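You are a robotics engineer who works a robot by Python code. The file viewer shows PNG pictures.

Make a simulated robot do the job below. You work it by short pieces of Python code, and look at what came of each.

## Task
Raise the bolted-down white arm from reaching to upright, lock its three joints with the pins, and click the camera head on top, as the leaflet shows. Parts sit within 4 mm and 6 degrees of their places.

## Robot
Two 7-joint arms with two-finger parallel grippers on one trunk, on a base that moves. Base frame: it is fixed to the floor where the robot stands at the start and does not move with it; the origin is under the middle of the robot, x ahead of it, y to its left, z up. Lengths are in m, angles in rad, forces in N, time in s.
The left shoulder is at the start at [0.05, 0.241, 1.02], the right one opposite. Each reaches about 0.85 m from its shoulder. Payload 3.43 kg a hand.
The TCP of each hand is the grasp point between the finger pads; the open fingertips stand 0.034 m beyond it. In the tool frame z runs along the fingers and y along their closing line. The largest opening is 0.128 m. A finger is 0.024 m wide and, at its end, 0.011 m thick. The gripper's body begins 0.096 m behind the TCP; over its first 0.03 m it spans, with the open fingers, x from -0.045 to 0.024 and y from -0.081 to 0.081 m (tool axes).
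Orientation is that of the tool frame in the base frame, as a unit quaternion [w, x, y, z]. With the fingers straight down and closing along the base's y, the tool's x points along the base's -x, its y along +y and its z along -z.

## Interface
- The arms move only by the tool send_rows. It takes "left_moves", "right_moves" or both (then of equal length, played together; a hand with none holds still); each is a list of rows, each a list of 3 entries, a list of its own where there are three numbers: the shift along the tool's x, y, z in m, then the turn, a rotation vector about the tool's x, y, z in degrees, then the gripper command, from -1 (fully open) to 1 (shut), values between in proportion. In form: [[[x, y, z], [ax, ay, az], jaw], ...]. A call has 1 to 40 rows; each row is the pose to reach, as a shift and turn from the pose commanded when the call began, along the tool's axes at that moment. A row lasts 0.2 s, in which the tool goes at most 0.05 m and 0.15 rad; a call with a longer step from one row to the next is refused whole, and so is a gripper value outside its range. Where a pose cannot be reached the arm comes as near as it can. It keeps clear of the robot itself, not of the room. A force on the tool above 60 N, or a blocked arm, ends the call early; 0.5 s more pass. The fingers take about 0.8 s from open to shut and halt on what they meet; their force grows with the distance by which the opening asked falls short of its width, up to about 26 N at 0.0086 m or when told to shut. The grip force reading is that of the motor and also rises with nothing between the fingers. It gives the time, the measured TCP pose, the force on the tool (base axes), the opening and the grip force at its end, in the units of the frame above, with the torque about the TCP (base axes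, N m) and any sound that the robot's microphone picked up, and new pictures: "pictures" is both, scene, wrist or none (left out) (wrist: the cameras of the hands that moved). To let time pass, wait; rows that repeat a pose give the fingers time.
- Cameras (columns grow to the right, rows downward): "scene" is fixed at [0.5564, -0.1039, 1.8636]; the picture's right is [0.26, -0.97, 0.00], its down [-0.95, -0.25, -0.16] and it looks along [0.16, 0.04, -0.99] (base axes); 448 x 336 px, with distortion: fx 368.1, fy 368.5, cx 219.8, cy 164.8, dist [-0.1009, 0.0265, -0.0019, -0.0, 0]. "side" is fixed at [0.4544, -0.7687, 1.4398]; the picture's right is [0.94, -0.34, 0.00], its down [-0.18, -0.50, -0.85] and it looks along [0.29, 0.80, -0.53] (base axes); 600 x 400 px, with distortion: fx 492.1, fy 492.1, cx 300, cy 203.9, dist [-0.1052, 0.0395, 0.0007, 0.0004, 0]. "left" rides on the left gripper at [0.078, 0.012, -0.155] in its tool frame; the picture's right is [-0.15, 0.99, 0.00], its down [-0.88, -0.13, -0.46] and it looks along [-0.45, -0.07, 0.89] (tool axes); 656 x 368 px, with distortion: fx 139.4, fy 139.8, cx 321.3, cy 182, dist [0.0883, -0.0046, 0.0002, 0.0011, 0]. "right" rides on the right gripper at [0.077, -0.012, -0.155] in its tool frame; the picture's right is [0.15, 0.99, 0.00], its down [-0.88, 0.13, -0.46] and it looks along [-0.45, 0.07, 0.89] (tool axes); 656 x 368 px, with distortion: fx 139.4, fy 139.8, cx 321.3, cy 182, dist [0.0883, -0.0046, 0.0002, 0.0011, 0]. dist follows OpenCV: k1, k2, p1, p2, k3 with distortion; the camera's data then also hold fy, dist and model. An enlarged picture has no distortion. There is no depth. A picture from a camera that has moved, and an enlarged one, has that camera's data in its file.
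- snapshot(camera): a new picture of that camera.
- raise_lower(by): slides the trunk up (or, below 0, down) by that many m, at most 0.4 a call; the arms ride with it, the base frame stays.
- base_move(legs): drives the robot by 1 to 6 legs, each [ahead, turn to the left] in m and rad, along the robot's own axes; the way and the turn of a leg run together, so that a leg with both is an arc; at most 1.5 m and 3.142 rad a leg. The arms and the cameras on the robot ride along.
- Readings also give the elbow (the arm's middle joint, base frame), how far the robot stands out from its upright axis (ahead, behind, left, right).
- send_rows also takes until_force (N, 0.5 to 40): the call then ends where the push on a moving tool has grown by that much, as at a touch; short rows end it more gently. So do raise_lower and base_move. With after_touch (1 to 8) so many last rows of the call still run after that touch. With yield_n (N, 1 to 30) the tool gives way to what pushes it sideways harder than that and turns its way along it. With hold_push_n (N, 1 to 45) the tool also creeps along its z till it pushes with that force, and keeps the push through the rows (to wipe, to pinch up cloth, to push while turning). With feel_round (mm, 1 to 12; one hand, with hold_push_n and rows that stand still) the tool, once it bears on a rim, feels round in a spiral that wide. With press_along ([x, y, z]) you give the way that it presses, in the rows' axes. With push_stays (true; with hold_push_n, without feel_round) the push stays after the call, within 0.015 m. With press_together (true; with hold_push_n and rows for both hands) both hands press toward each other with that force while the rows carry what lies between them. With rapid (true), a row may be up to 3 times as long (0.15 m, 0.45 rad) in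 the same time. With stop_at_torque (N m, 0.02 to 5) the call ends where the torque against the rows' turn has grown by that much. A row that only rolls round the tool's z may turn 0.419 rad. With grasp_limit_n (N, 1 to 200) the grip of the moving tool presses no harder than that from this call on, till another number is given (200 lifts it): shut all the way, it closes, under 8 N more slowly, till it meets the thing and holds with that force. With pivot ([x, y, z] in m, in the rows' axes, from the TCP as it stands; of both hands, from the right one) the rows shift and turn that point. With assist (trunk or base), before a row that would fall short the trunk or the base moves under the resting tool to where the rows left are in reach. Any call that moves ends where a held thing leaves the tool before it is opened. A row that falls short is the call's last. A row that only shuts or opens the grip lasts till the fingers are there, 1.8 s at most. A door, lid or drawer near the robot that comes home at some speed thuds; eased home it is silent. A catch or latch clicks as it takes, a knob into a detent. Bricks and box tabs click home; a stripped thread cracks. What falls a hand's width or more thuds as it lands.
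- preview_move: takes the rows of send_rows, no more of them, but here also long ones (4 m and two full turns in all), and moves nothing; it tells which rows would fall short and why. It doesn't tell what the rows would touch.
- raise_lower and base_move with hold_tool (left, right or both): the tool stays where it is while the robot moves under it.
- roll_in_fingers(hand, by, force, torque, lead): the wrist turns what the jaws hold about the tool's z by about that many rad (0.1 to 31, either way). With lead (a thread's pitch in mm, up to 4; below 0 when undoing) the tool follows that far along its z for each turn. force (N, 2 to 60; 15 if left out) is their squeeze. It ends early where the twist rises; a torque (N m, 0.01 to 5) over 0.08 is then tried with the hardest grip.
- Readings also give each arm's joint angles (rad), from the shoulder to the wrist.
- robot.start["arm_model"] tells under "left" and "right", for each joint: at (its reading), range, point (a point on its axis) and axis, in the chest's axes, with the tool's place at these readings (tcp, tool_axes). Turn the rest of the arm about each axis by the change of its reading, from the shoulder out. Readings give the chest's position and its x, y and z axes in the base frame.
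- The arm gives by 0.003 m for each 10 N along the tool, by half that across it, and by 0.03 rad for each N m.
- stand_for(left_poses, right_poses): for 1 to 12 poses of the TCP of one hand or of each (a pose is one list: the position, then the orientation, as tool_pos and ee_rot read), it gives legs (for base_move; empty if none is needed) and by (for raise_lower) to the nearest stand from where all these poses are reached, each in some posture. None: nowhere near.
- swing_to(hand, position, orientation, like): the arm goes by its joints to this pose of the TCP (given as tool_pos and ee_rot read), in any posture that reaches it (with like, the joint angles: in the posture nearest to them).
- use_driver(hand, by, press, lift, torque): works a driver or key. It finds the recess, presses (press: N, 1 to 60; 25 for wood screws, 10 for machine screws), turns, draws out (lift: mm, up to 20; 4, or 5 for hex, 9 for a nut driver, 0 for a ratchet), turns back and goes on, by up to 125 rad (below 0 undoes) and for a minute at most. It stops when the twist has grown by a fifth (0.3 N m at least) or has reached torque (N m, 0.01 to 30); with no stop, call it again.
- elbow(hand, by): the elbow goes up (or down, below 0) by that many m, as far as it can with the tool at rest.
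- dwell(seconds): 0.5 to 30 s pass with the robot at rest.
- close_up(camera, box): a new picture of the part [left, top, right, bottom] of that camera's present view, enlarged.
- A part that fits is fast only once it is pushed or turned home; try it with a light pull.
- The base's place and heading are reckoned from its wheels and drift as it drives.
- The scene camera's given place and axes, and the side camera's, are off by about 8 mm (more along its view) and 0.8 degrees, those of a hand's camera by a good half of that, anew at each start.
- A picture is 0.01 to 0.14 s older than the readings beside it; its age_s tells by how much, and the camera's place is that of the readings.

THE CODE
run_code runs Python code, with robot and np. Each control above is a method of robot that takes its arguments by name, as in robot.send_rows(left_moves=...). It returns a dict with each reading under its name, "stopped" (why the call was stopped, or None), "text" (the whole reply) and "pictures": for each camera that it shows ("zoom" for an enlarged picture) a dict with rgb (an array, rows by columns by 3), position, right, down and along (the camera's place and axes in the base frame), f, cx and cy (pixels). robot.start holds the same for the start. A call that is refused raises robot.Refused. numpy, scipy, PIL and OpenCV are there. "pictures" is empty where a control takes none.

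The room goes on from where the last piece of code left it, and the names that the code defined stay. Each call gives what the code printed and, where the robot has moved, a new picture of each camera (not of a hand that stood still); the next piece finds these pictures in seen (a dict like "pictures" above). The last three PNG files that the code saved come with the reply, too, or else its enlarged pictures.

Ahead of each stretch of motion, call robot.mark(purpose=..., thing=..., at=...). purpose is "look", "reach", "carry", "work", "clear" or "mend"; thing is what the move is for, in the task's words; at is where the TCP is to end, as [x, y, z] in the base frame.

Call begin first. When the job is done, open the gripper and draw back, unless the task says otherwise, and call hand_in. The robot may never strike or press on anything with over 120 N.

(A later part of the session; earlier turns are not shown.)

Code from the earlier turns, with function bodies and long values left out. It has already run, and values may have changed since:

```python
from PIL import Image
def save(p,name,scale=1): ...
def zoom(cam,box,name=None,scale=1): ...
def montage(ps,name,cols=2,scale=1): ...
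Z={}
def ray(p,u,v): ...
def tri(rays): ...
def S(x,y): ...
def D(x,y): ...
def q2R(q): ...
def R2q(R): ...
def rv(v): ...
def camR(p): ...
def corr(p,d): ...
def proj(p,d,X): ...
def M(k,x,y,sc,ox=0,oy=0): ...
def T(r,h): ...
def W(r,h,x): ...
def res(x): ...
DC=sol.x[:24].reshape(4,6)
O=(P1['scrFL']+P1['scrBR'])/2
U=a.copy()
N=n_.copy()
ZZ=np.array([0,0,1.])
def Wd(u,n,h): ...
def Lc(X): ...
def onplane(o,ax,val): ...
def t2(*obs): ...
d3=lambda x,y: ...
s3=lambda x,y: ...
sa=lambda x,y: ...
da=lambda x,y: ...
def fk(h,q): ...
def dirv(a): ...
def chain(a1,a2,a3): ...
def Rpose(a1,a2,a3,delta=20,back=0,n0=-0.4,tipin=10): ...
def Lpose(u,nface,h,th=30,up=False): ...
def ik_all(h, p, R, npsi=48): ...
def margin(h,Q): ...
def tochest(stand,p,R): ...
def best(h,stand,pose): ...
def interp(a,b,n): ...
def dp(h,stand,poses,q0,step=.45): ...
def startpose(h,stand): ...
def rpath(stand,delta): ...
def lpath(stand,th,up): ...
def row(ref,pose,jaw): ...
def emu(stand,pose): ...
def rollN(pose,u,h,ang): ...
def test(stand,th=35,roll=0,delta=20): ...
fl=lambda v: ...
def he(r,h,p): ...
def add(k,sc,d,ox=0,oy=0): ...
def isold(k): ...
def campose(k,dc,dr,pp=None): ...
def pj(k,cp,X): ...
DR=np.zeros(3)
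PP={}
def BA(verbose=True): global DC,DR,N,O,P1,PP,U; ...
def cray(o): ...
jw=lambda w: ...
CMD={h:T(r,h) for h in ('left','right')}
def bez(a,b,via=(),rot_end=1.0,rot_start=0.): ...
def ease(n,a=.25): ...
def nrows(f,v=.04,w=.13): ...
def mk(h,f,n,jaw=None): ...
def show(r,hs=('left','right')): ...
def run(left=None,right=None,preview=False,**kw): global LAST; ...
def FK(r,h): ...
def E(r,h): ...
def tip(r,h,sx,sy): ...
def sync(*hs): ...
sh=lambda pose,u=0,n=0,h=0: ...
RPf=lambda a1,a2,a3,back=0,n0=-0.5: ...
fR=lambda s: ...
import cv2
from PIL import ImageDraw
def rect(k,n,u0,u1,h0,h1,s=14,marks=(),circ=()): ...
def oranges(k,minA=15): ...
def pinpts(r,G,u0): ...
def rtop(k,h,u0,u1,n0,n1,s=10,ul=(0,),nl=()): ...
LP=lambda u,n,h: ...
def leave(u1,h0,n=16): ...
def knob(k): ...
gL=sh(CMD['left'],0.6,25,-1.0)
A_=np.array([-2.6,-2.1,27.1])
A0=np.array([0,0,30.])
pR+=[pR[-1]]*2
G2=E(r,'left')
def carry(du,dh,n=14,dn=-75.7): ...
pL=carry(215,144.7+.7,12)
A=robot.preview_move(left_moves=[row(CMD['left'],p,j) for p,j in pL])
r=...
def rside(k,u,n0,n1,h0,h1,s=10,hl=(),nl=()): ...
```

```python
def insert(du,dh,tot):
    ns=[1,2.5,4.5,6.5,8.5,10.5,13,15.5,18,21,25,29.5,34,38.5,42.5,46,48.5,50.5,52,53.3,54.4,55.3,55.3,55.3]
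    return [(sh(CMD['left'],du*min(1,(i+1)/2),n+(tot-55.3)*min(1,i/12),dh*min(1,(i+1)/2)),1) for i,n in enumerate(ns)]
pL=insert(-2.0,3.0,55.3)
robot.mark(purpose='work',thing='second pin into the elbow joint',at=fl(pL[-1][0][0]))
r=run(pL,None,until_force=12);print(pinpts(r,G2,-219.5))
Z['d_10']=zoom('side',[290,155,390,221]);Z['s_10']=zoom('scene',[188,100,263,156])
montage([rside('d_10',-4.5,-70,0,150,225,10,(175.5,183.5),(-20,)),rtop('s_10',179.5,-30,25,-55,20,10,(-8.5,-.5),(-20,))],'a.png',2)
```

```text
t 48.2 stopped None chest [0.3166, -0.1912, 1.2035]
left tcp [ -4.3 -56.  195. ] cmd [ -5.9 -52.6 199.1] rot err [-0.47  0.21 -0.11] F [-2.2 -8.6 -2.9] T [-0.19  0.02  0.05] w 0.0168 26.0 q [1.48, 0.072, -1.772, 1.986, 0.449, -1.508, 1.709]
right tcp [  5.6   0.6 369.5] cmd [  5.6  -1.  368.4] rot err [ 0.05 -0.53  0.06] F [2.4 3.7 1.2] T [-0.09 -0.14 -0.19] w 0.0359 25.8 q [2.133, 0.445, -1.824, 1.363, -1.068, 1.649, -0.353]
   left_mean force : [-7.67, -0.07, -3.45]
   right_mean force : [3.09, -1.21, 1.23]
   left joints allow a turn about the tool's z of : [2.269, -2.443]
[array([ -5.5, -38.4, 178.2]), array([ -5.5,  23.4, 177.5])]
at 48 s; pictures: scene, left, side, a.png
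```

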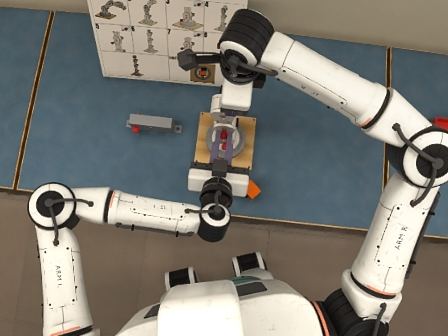

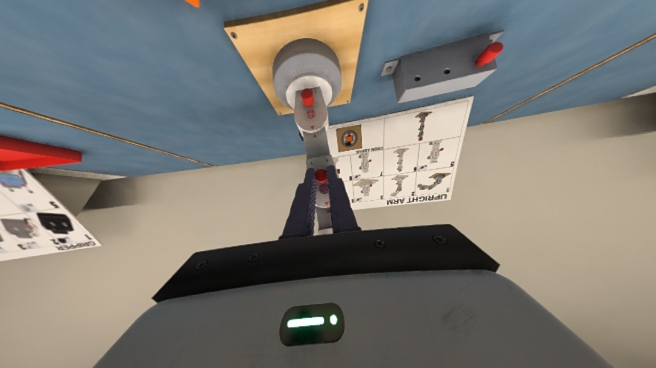

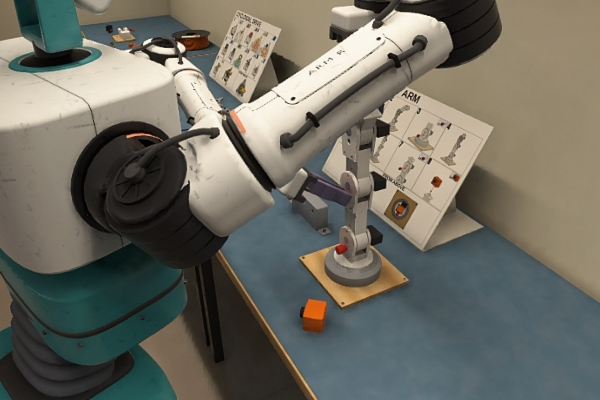

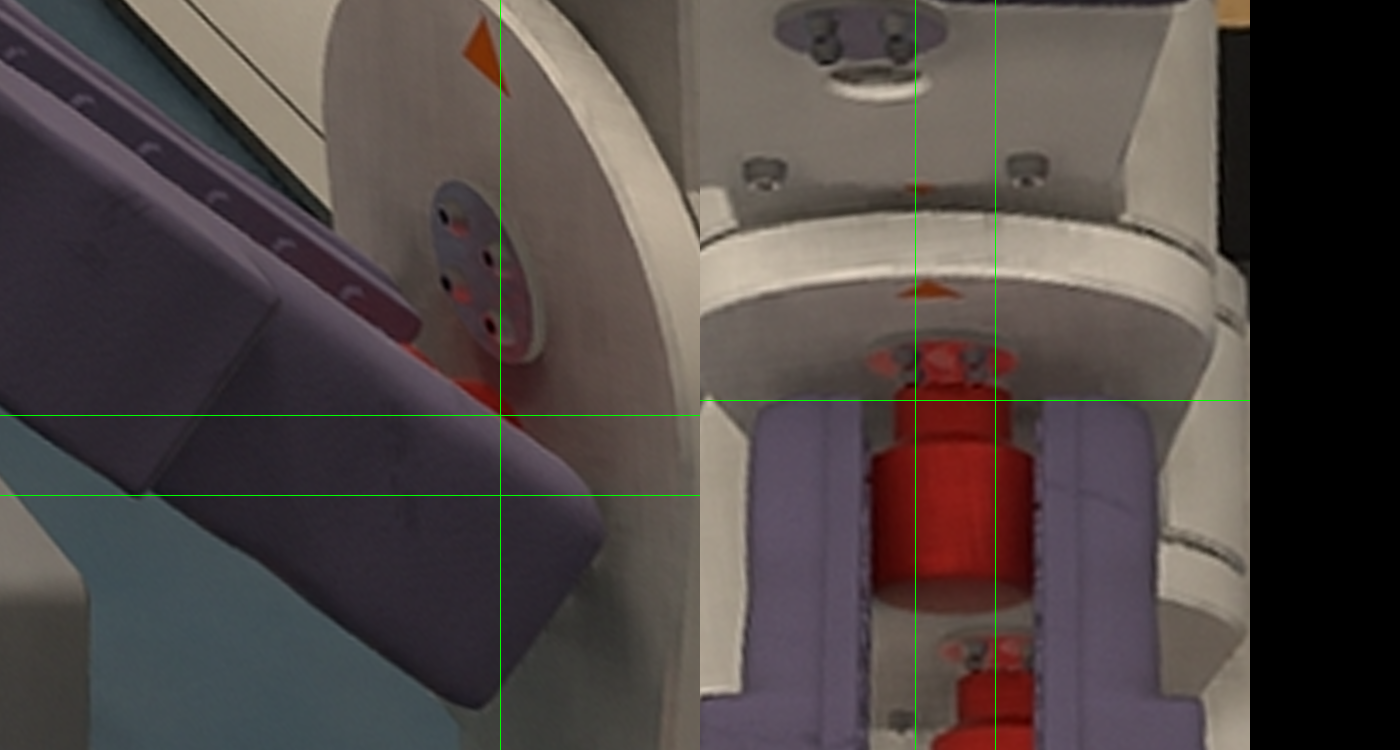

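```python
def leave(u0,h0,u1,n=14):
    a=sh(CMD['left'],0,-4,-1);g=LP(u1,-19,35.3)
    f=bez(a,g,[sh(a,n=-32)[0],sh(a,n=-62)[0],LP(u1,-60,36+.3*(h0-36))[0]])
    return [(sh(CMD['left'],0,-2,-.5),jw(31)),(a,jw(31)),(a,jw(31))]+[(f(s),jw(31)) for s in ease(n)]
pL=leave(-4.5,180,-261,14)
def fR(s):
    k=np.clip((s-.25)/.75,0,1);a1=-2.6*(1-k);a2=-2.1*(1-k)-.5*k;al=22.4*(1-s)+0.8*s
    return RPf(a1,a2,al-a1-a2,n0=-1+.6*s)
pR=[(CMD['right'],1)]*3+[(fR(s),1) for s in ease(14)]
A=robot.preview_move(left_moves=[row(CMD['left'],p,j) for p,j in pL],right_moves=[row(CMD['right'],p,j) for p,j in pR]);print(A['text'])
if 'every row' in A['text']:
    robot.mark(purpose='work',thing='white arm: wrist joint upright, left hand to the third pin',at=fl(pR[-1][0][0]))
    r=run(pL,pR);R11=r
    Z['s_11']=zoom('scene',[188,95,263,151]);Z['s_11b']=zoom('scene',[100,102,175,158]);Z['l11']=zoom('left',[270,140,380,202]);Z['d_11']=zoom('side',[260,80,460,270]);Z['r11']=zoom('right',[265,110,385,190])
    print(knob('l11'),Lc(E(r,'left')[0]))
    montage([rtop('s_11',197.6,-25,25,-50,25,10,(0,),(-20,)),rtop('s_11',302.6,-25,25,-50,25,10,(0,),(-20,)),rtop('s_11b',42,-286.5,-236.5,-50,25,10,(-277.6,-245.4),(-22.5,))],'a.png',3)
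    montage([Z['d_11'],Z['r11']],'b.png',2,1.4)
```

```text
every row is in reach
t 51.9 stopped None chest [0.3166, -0.1901, 1.2044]
left tcp [-259.3  -56.4   51.8] cmd [-261.   -57.2   51. ] rot err [ 0.05  0.23 -0.21] F [0.3 0.4 0. ] T [ 0.01 -0.    0.  ] w 0.0314 0.0 q [1.37, 0.749, -2.126, 1.929, -0.096, -0.834, 1.826]
right tcp [ -9.4   1.  372.2] cmd [ -7.   -0.4 371.4] rot err [0.07 1.01 0.09] F [-3.9  1.3  2.6] T [-0.03  0.42 -0.06] w 0.0359 26.2 q [2.154, 0.105, -2.004, 1.044, -1.033, 1.878, -0.443]
   left joints allow a turn about the tool's z of : [5.236, -3.316]
   right joints allow a turn about the tool's z of : [3.665, -2.618]
[(array([321.8, 231.5]), array([ 286,  195,   71,   74, 4080], dtype=int32))] [-260.3  -56.7   51.4]
at 52 s; pictures: scene, right, left, side, a.png, b.png
```

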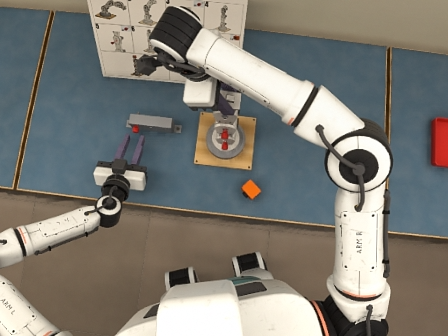

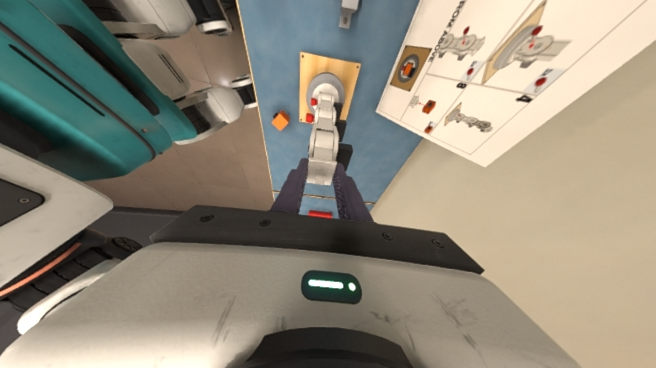

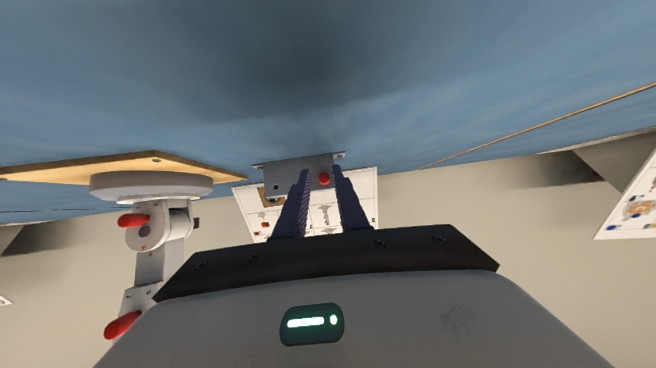

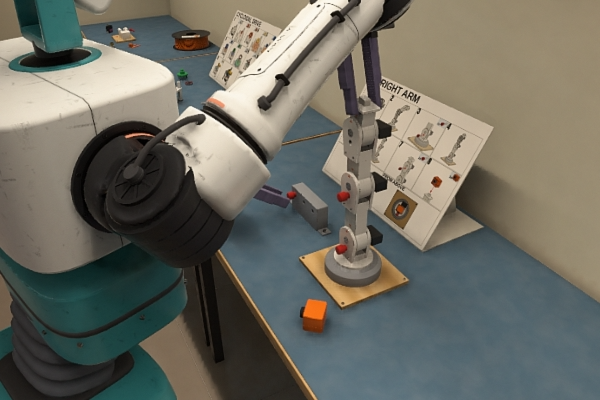

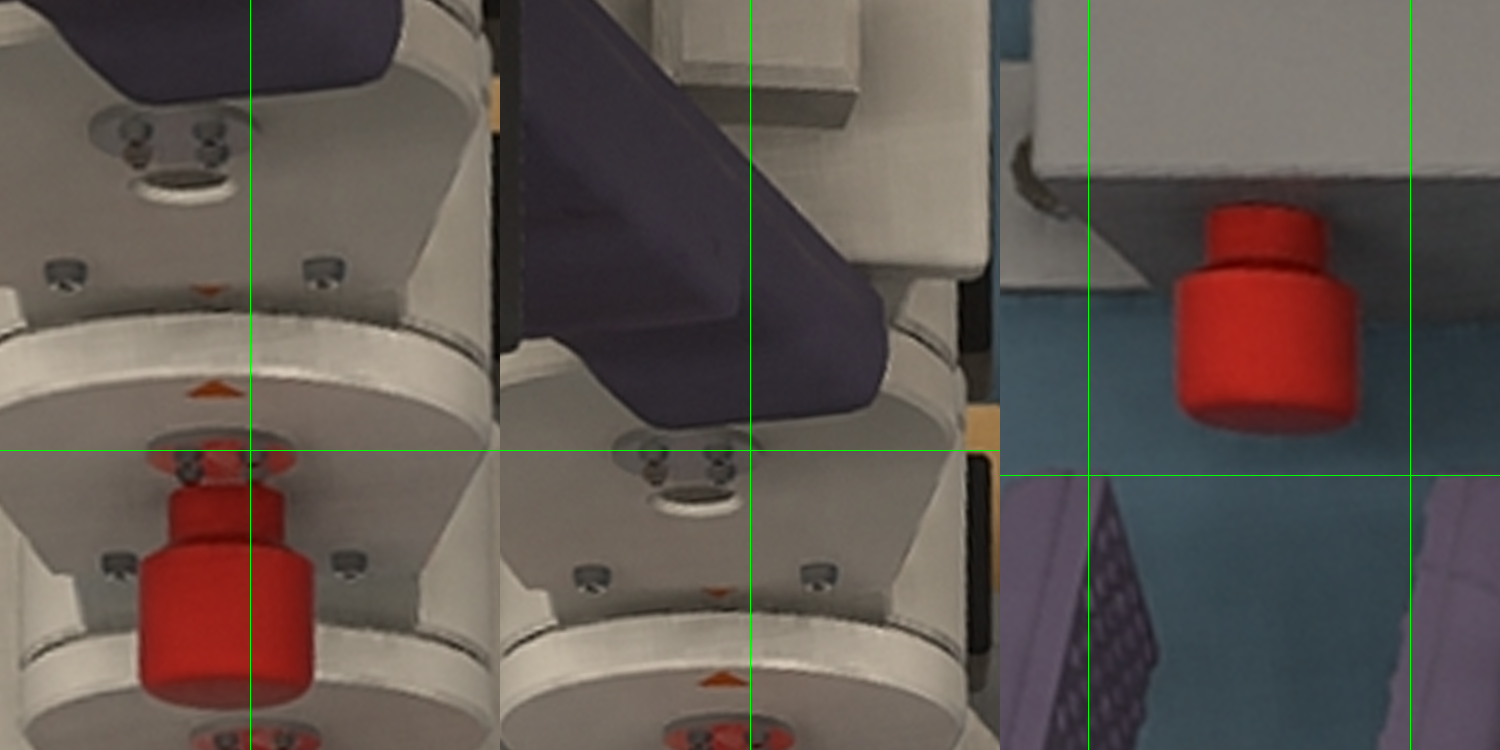

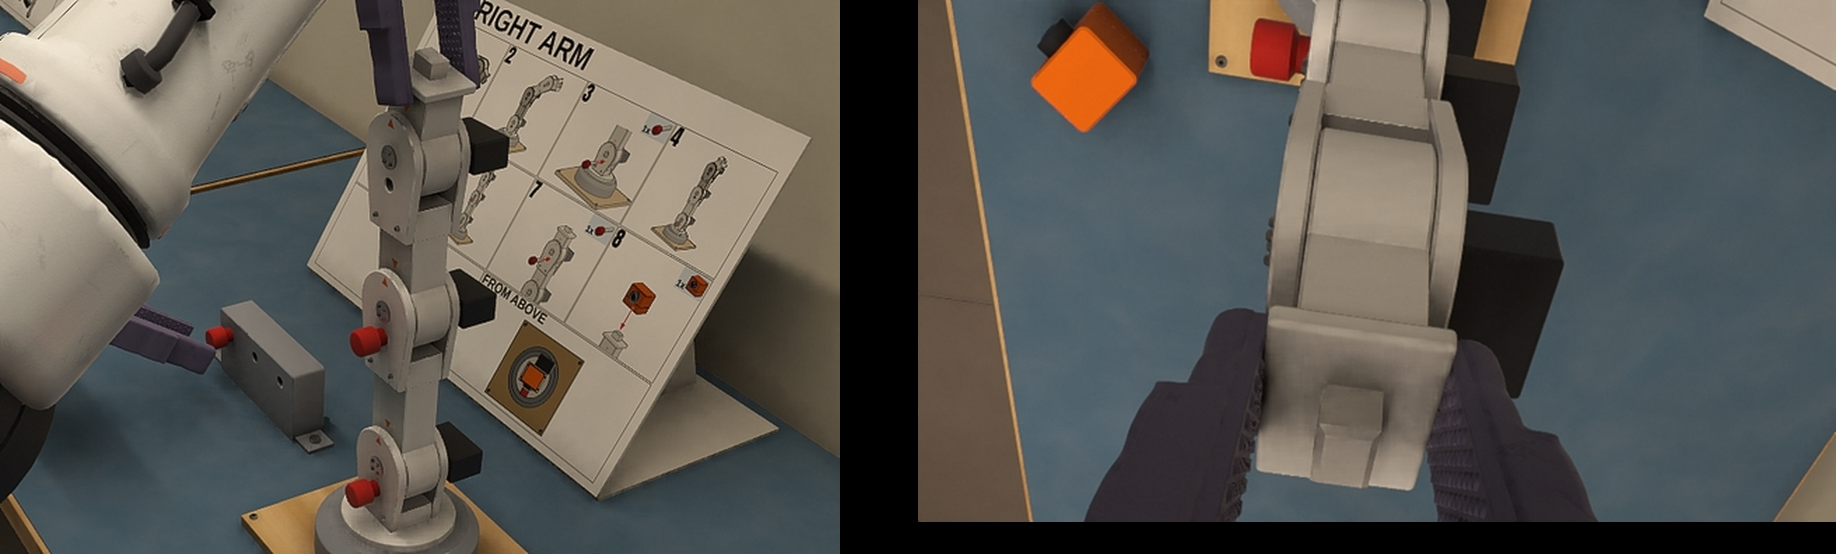

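```python
def rotabout(pose,u,h,deg,du=0,dh=0,dn=0):
    return sh(rollN(pose,u,h,deg),du,dn,dh)
c=CMD['right'];pc=chain(0,-.5,1.3)[2]
pR=mk('right',lambda s:rotabout(c,pc[0],pc[1],-5.8*s*s,du=1.9*s+9*s*(1-s),dh=.4*s),7);pR+=[pR[-1]]
gL=sh(CMD['left'],-1.4,25,-0.6)
pL=mk('left',bez(CMD['left'],gL),5)+[(gL,1)]*3
A=robot.preview_move(left_moves=[row(CMD['left'],p,j) for p,j in pL],right_moves=[row(CMD['right'],p,j) for p,j in pR]);print(A['text'])
def col(tag):
    Z['s_'+tag]=zoom('scene',[188,88,263,144]);k='s_'+tag
    return [rtop(k,197.6,-25,25,-50,25,10,(0,),(-20,)),rtop(k,284.6,-25,25,-50,25,10,(0,),(-20,)),rtop(k,354.6,-25,25,-50,25,10,(0,9,23),(-18,))]
if 'every row' in A['text']:
    robot.mark(purpose='reach',thing='third pin (left hand), wrist joint into line (right hand)',at=fl(gL[0]))
    r=run(pL,pR);R12=r;G3=E(r,'left')
    Z['l12']=zoom('left',[270,140,380,202]);print(knob('l12'),Lc(G3[0]))
    montage(col('12'),'a.png',3)
    Z['d_12']=zoom('side',[310,88,410,160]);Z['r12']=zoom('right',[265,110,385,190]);montage([Z['d_12'],Z['r12']],'b.png',2,1.4)
```

```text
every row is in reach
t 53.6 stopped None chest [0.3171, -0.19, 1.2044]
left tcp [-263.   -30.8   50.2] cmd [-262.4  -32.2   50.4] rot err [-0.07  0.08 -0.16] F [ 0.   0.2 -0.2] T [-0.05  0.03 -0.02] w 0.0166 26.3 q [1.375, 0.7, -2.101, 1.84, -0.047, -0.784, 1.806]
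right tcp [ -9.9   0.6 370.7] cmd [ -7.1  -0.4 371. ] rot err [0.23 0.91 0.05] F [-4.   3.3  1.3] T [-0.05  0.41  0.  ] w 0.0359 26.0 q [2.135, 0.024, -2.035, 0.96, -1.058, 1.955, -0.473]
   left joints allow a turn about the tool's z of : [5.236, -3.142]
   right joints allow a turn about the tool's z of : [3.665, -2.443]
[(array([305.7, 221.7]), array([ 268,  178,   75,   85, 4773], dtype=int32))] [-262.7  -30.7   50.5]
at 54 s; pictures: scene, right, left, side, a.png, b.png
```

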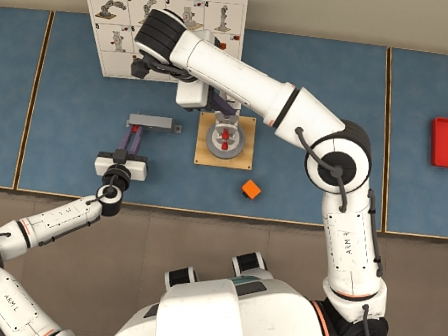

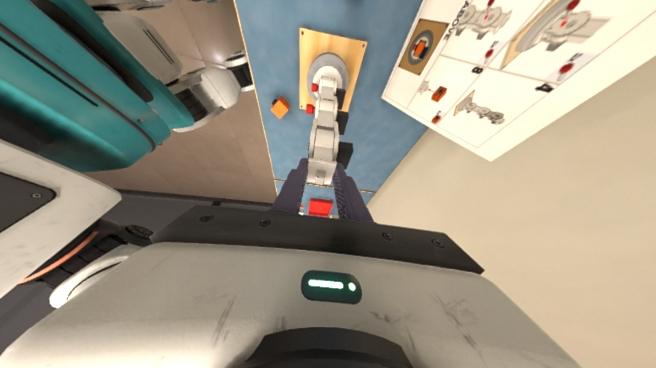

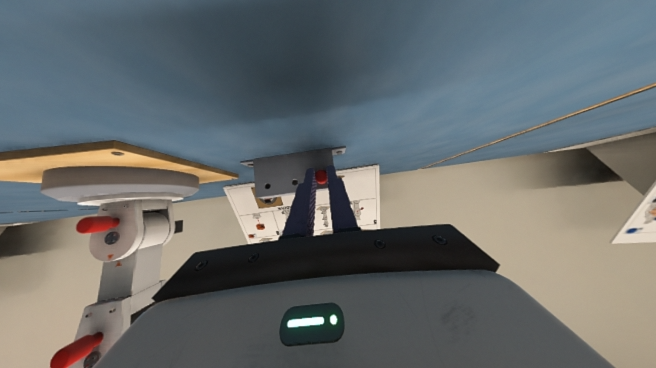

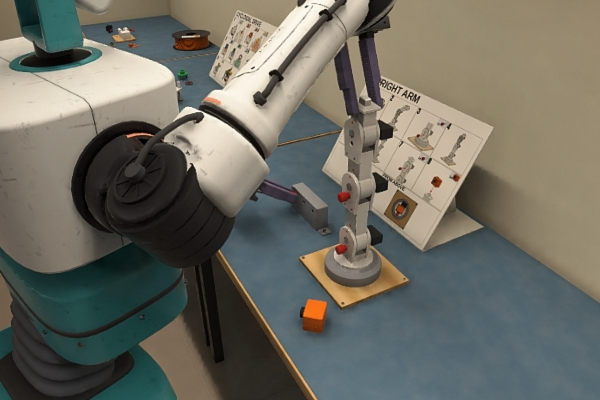

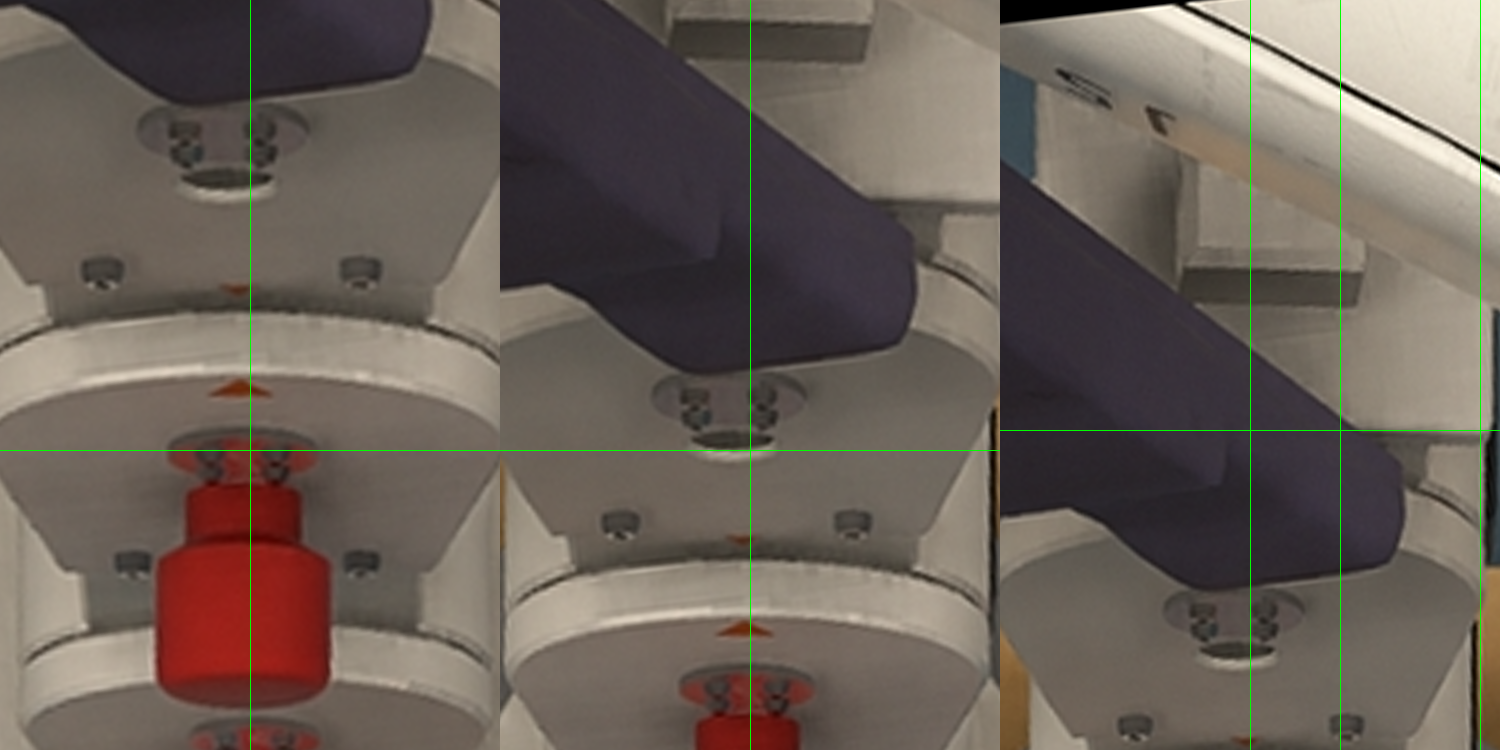

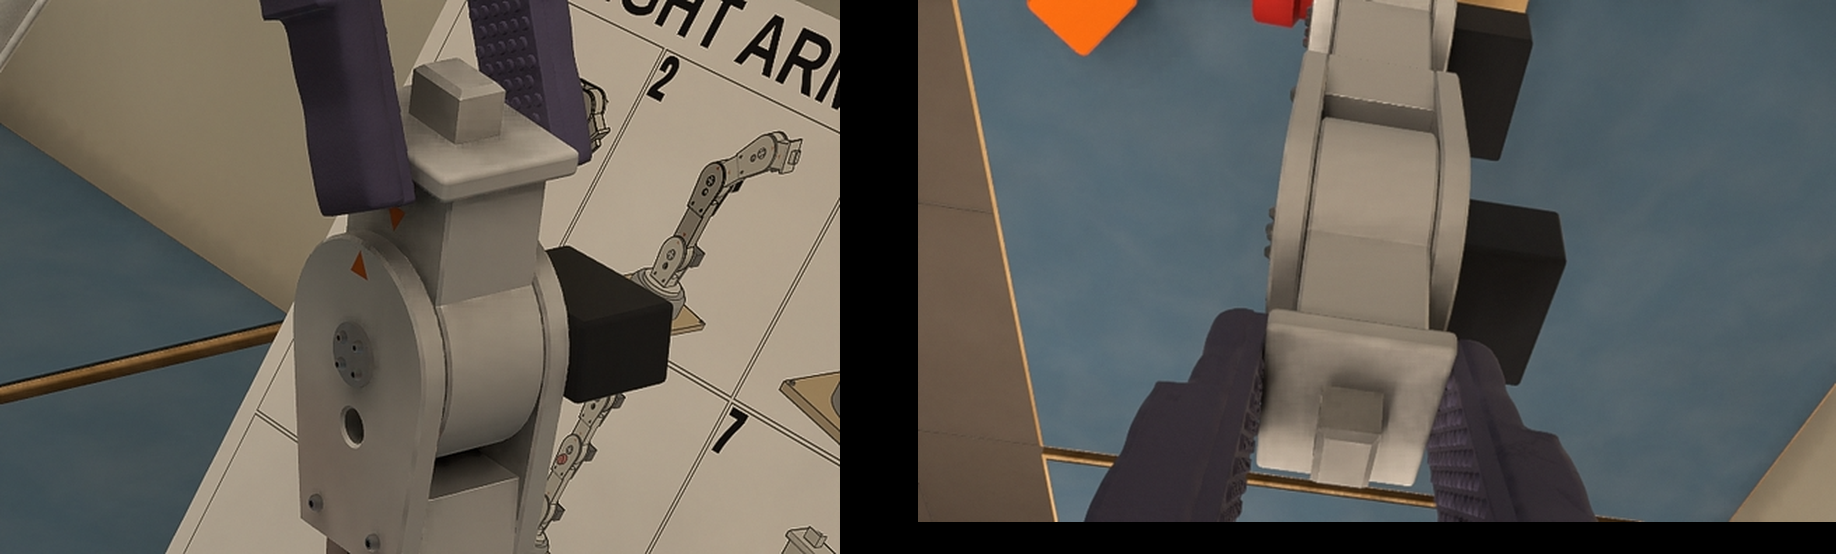

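```python
c=CMD['right'];pc=Lc(c[0]+c[1][:,2]*.021);print(pc)
pL=carry(261.5-1.8-1.5,284.6-34.8+3,15,dn=-77)
n=len(pL)
fR=lambda s:rotabout(c,pc[0],pc[2],-4.7*max(0,(s-.2)/.8),du=-6.3*s)
pR=[(fR(s),1) for s in ease(8)];pR+=[pR[-1]]*(n-8)
print([Lc(p[0]+p[1]@G3[1].T@(Wd(-261.5,47.7,34.8)-G3[0])) for p,j in pL])
print(max(np.linalg.norm(a[0][0]-b[0][0]) for a,b in zip(pL,pL[1:])))
run(pL,pR,preview=True)
```

```text
[  1.8  -0.4 352. ]
[array([-261.3,   44.1,   34.7]), array([-261.3,   39.1,   34.7]), array([-261.3,   31.1,   34.7]), array([-261.3,   21.1,   34.7]), array([-261.3,   11.1,   34.7]), array([-261.3,    0.1,   34.7]), array([-258.7,   -7.1,   38.3]), array([-250.4,  -13.7,   49.3]), array([-236.5,  -19.5,   67.5]), array([-217.4,  -24.1,   91.7]), array([-194. ,  -27.7,  120.1]), array([-167.7,  -30.3,  150.5]), array([-139.9,  -31.9,  180.7]), array([-112.2,  -32.7,  208.8]), array([-85.8, -32.9, 233.1]), array([-62. , -32.7, 252.6]), array([-41.5, -32.3, 267.3]), array([-25.1, -31.8, 277.2]), array([-13.1, -31.3, 283.3]), array([ -5.7, -31. , 286.5]), array([ -3.1, -30.9, 287.5])]
0.041086232233667495
every row is in reach
at 54 s; pictures: scene, side
```

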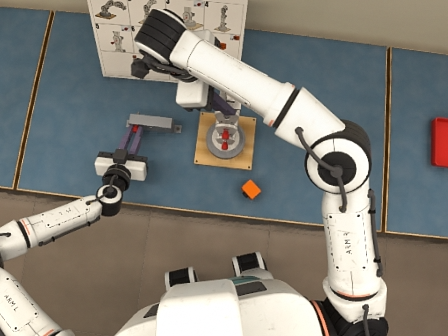

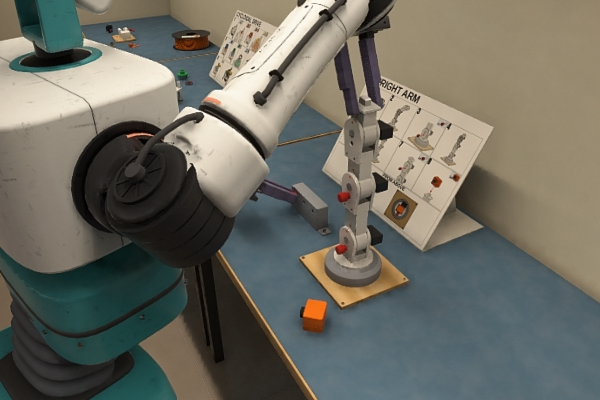

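```python
robot.mark(purpose='carry',thing='third pin to the wrist joint',at=fl(pL[-1][0][0]))
r=run(pL,pR);R13=r
Z['l13']=zoom('left',[270,160,380,222]);ims=col('13');Z['d_13']=zoom('side',[300,92,400,160]);Z['r13']=zoom('right',[265,110,385,190])
pp=pinpts(r,G3,-261.5);print(pp)
montage([rect('l13',-20,-24,20,262,347,10,[(-1.8,284.6),(-2.3,302.6)],[(-1.8,284.6,4.5)]),rect('l13',pp[1][1]-2,-24,20,262,347,10,[],[(pp[1][0],pp[1][2],4)]),rside('d_13',-1.8,-60,10,262,347,10,(280.6,288.6),(-20,))],'a.png',3)
montage(ims,'b.png',3)
for o,A in oranges('l13'): print(np.round(o[1:],1),A,onplane(o,1,-20),onplane(o,1,-13))
```

```text
t 58.3 stopped None chest [0.3168, -0.1904, 1.203]
left tcp [  -2.8 -109.4  302.1] cmd [  -4.2 -109.2  303.2] rot err [ 0.04  0.12 -0.26] F [ 1.1  0.9 -0.4] T [ 0.03 -0.01 -0.03] w 0.0166 25.7 q [1.745, 0.066, -1.588, 2.192, 0.771, -1.681, 1.775]
right tcp [-15.6  -0.4 368.8] cmd [-14.9  -0.4 370.2] rot err [-0.06  0.21 -0.01] F [-2.2  0.5 -0.9] T [-0.01  0.16  0.02] w 0.0359 25.7 q [2.119, -0.087, -2.131, 0.829, -1.031, 2.012, -0.541]
   left joints allow a turn about the tool's z of : [4.538, -1.745]
   right joints allow a turn about the tool's z of : [3.665, -2.443]
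[array([ -1.9, -93. , 286.2]), array([ -1.9, -31.2, 286.3])]
[335.1 255. ] 207 [ -1.9 -20.  322.4] [ -1.5 -13.  322.4]
[342.3 292.7] 205 [ -2.6 -20.  333.8] [ -2.2 -13.  334.2]
at 58 s; pictures: scene, right, left, side, b.png
```

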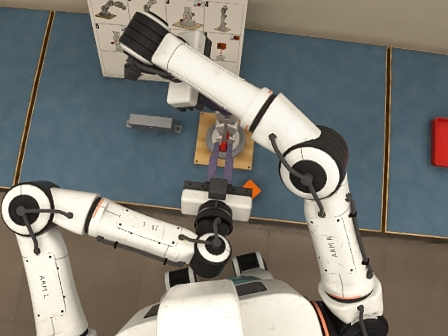

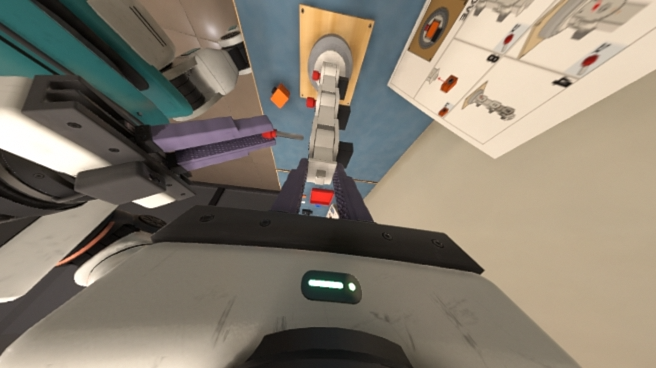

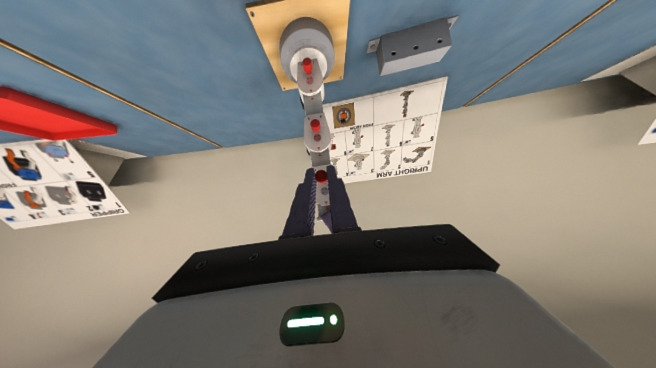

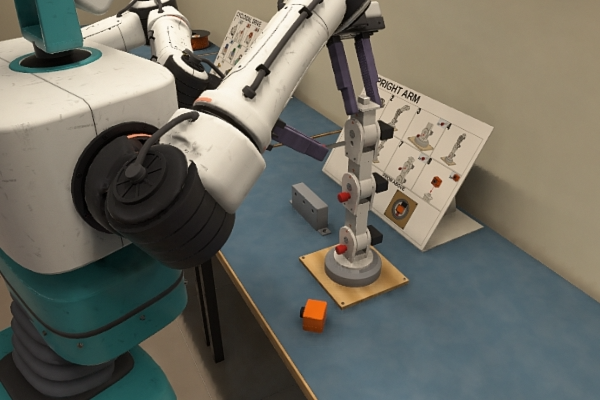

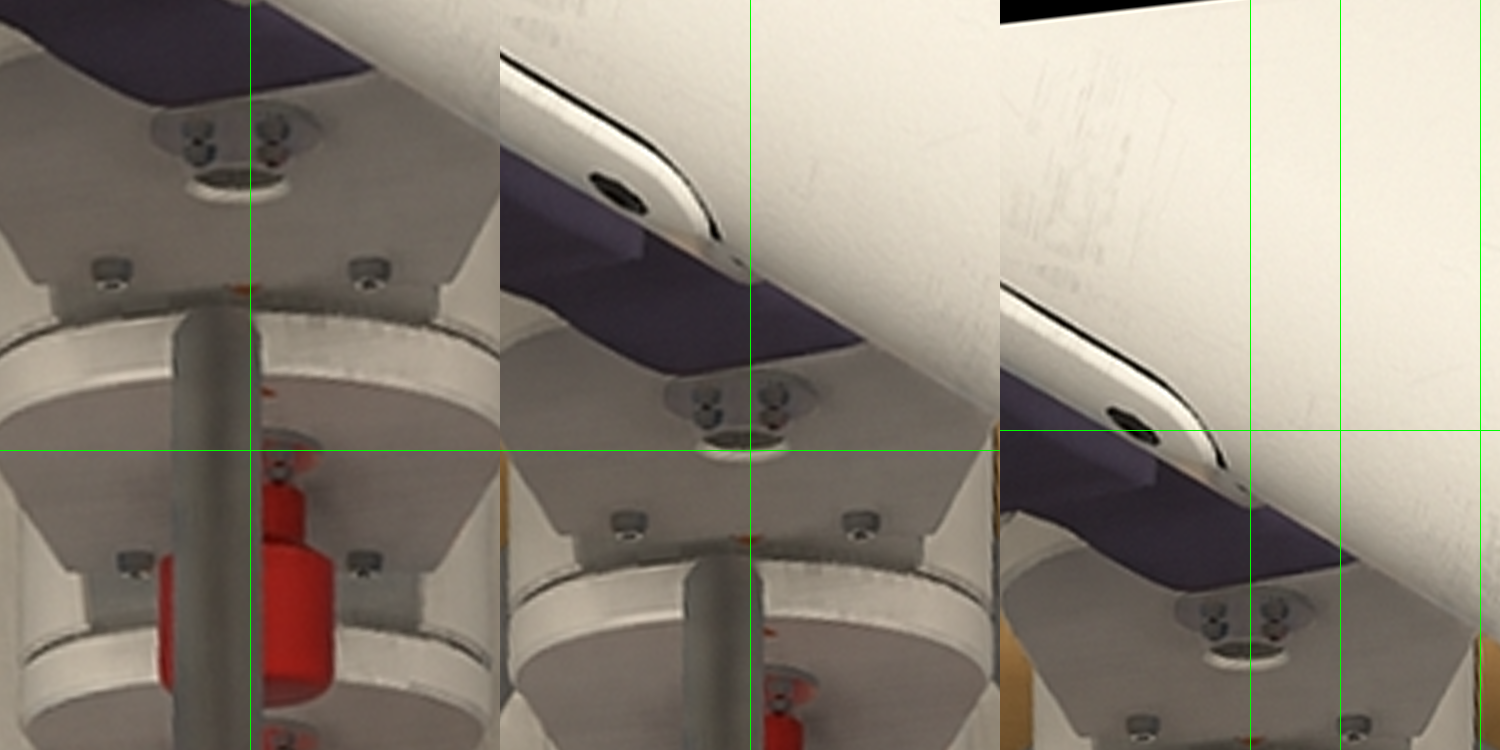

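```python
montage([rect('l13',-20,-24,20,262,347,10,[(-1.8,284.6),(-2.3,302.6)],[(-1.8,284.6,4.5)]),rect('l13',pp[1][1]-2,-24,20,262,347,10,[],[(pp[1][0],pp[1][2],4)]),rside('d_13',-1.8,-60,10,262,347,10,(280.6,288.6),(-20,))],'c.png',3)
```

```text
at 58 s; pictures: none, as the robot has not moved
```

```python
import os
Image.open('c.png').save('v13.png');print(os.getcwd(),os.listdir('.'))
```

```text
/workdir/runs/start0 ['now.json', '.link', '.new', 'a.png', '.mark', 'c.png', 'v13.png', '.shown', 'printed.txt', 'pics', 'b.png']
at 58 s; pictures: none, as the robot has not moved
```

View /workdir/runs/start0/c.png

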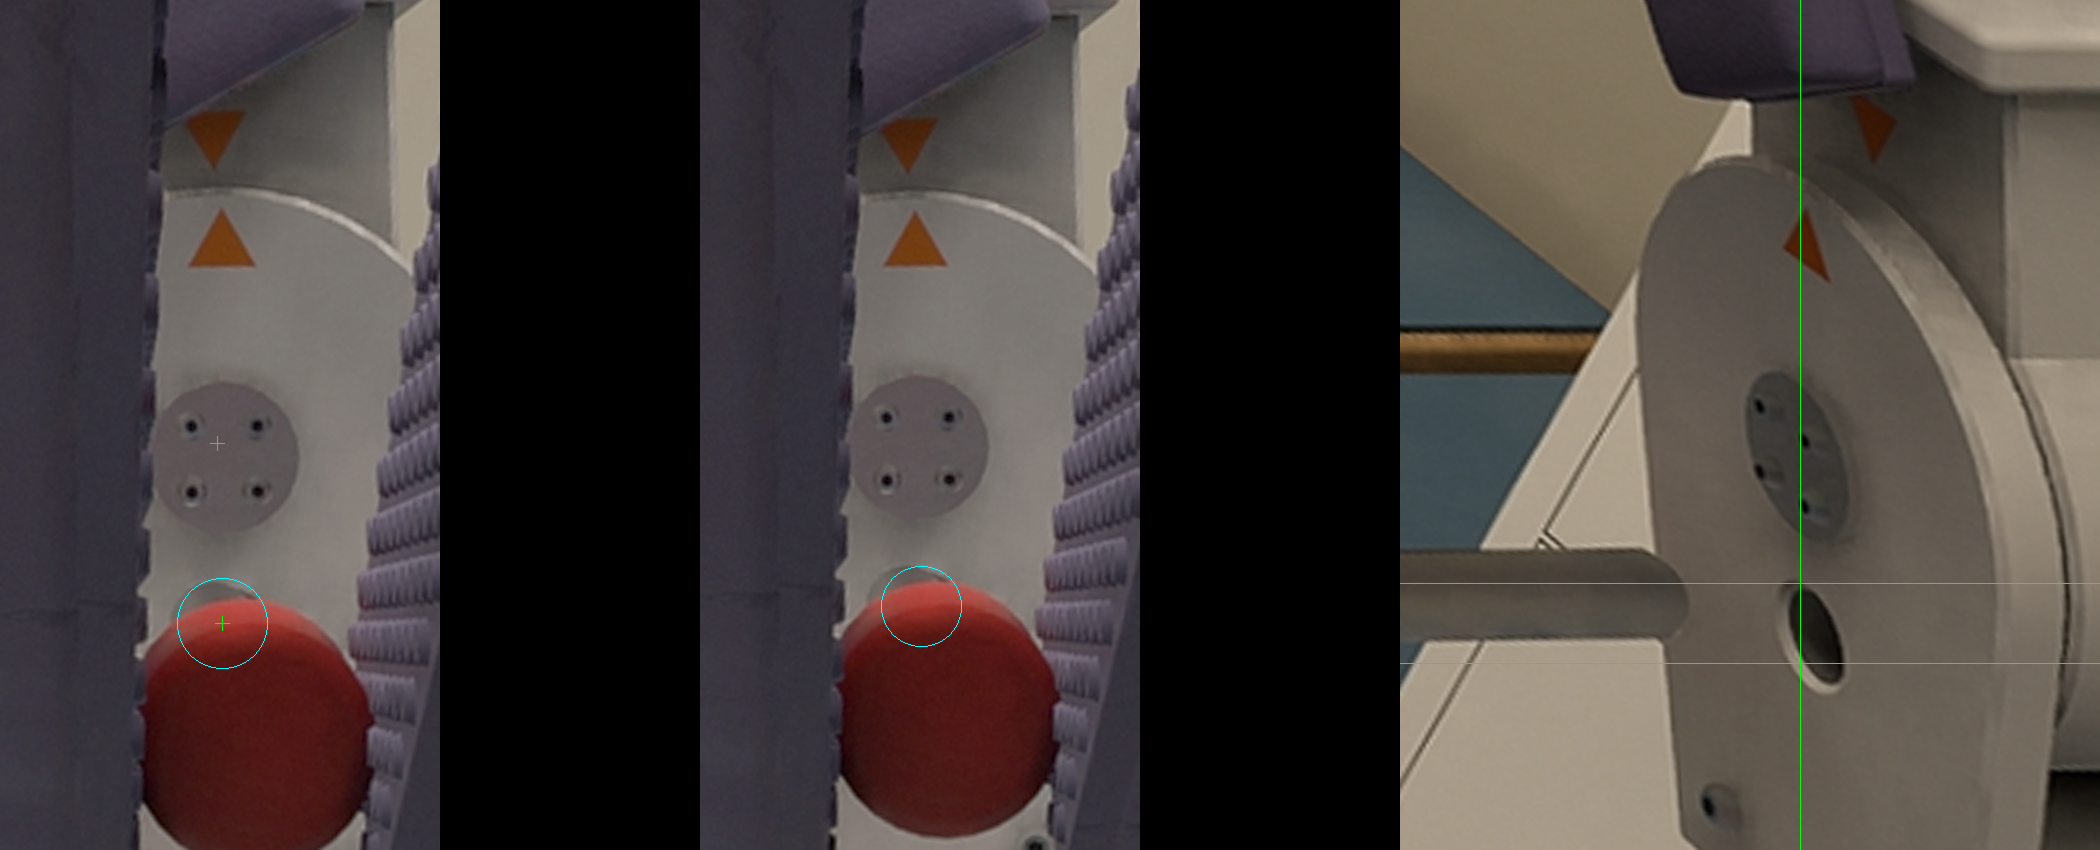

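```python
pL=insert(1.85,-3.1,58.8)
robot.mark(purpose='work',thing='third pin into the wrist joint',at=fl(pL[-1][0][0]))
r=run(pL,None,until_force=12);print(pinpts(r,G3,-261.5))
Z['l14']=zoom('left',[270,160,380,222]);ims=col('14');Z['d_14']=zoom('side',[300,92,400,160])
for o,A in oranges('l14'): print(np.round(o[1:],1),A,onplane(o,1,-20),onplane(o,1,-13))
montage([rect('l14',-20,-24,20,262,347,10,[(0,284.6),(0,302.6)]),ims[1],rside('d_14',-1,-50,10,262,347,10,(280.6,288.6),(-20,))],'a.png',3)
```

```text
t 63.2 stopped None chest [0.3163, -0.1914, 1.2053]
left tcp [ -0.7 -53.8 298.9] cmd [ -2.3 -50.4 300.1] rot err [ 0.04  0.18 -0.36] F [ 1.6 -8.3  3.5] T [-0.07  0.02 -0.05] w 0.0166 25.9 q [1.721, 0.07, -1.616, 2.012, 0.735, -1.536, 1.658]
right tcp [-15.3  -0.5 368.8] cmd [-14.9  -0.4 370.2] rot err [-0.06  0.21 -0.01] F [-1.7  2.7 -1. ] T [-0.14  0.12  0.01] w 0.0359 26.0 q [2.115, -0.086, -2.131, 0.833, -1.033, 2.007, -0.541]
   left_mean force : [-8.26, -1.65, 2.81]
   right_mean force : [2.3, 2.03, -0.86]
   left joints allow a turn about the tool's z of : [3.84, -2.269]
[array([  0.5, -37.9, 283. ]), array([  0.7,  23.9, 282.9])]
[332.8 269.7] 342 [ -0.7 -20.  322.2] [ -0.3 -13.  322.4]
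[342.7 317.3] 340 [ -1.6 -20.  333.7] [ -1.3 -13.  334.2]
at 63 s; pictures: scene, left, side, a.png
```

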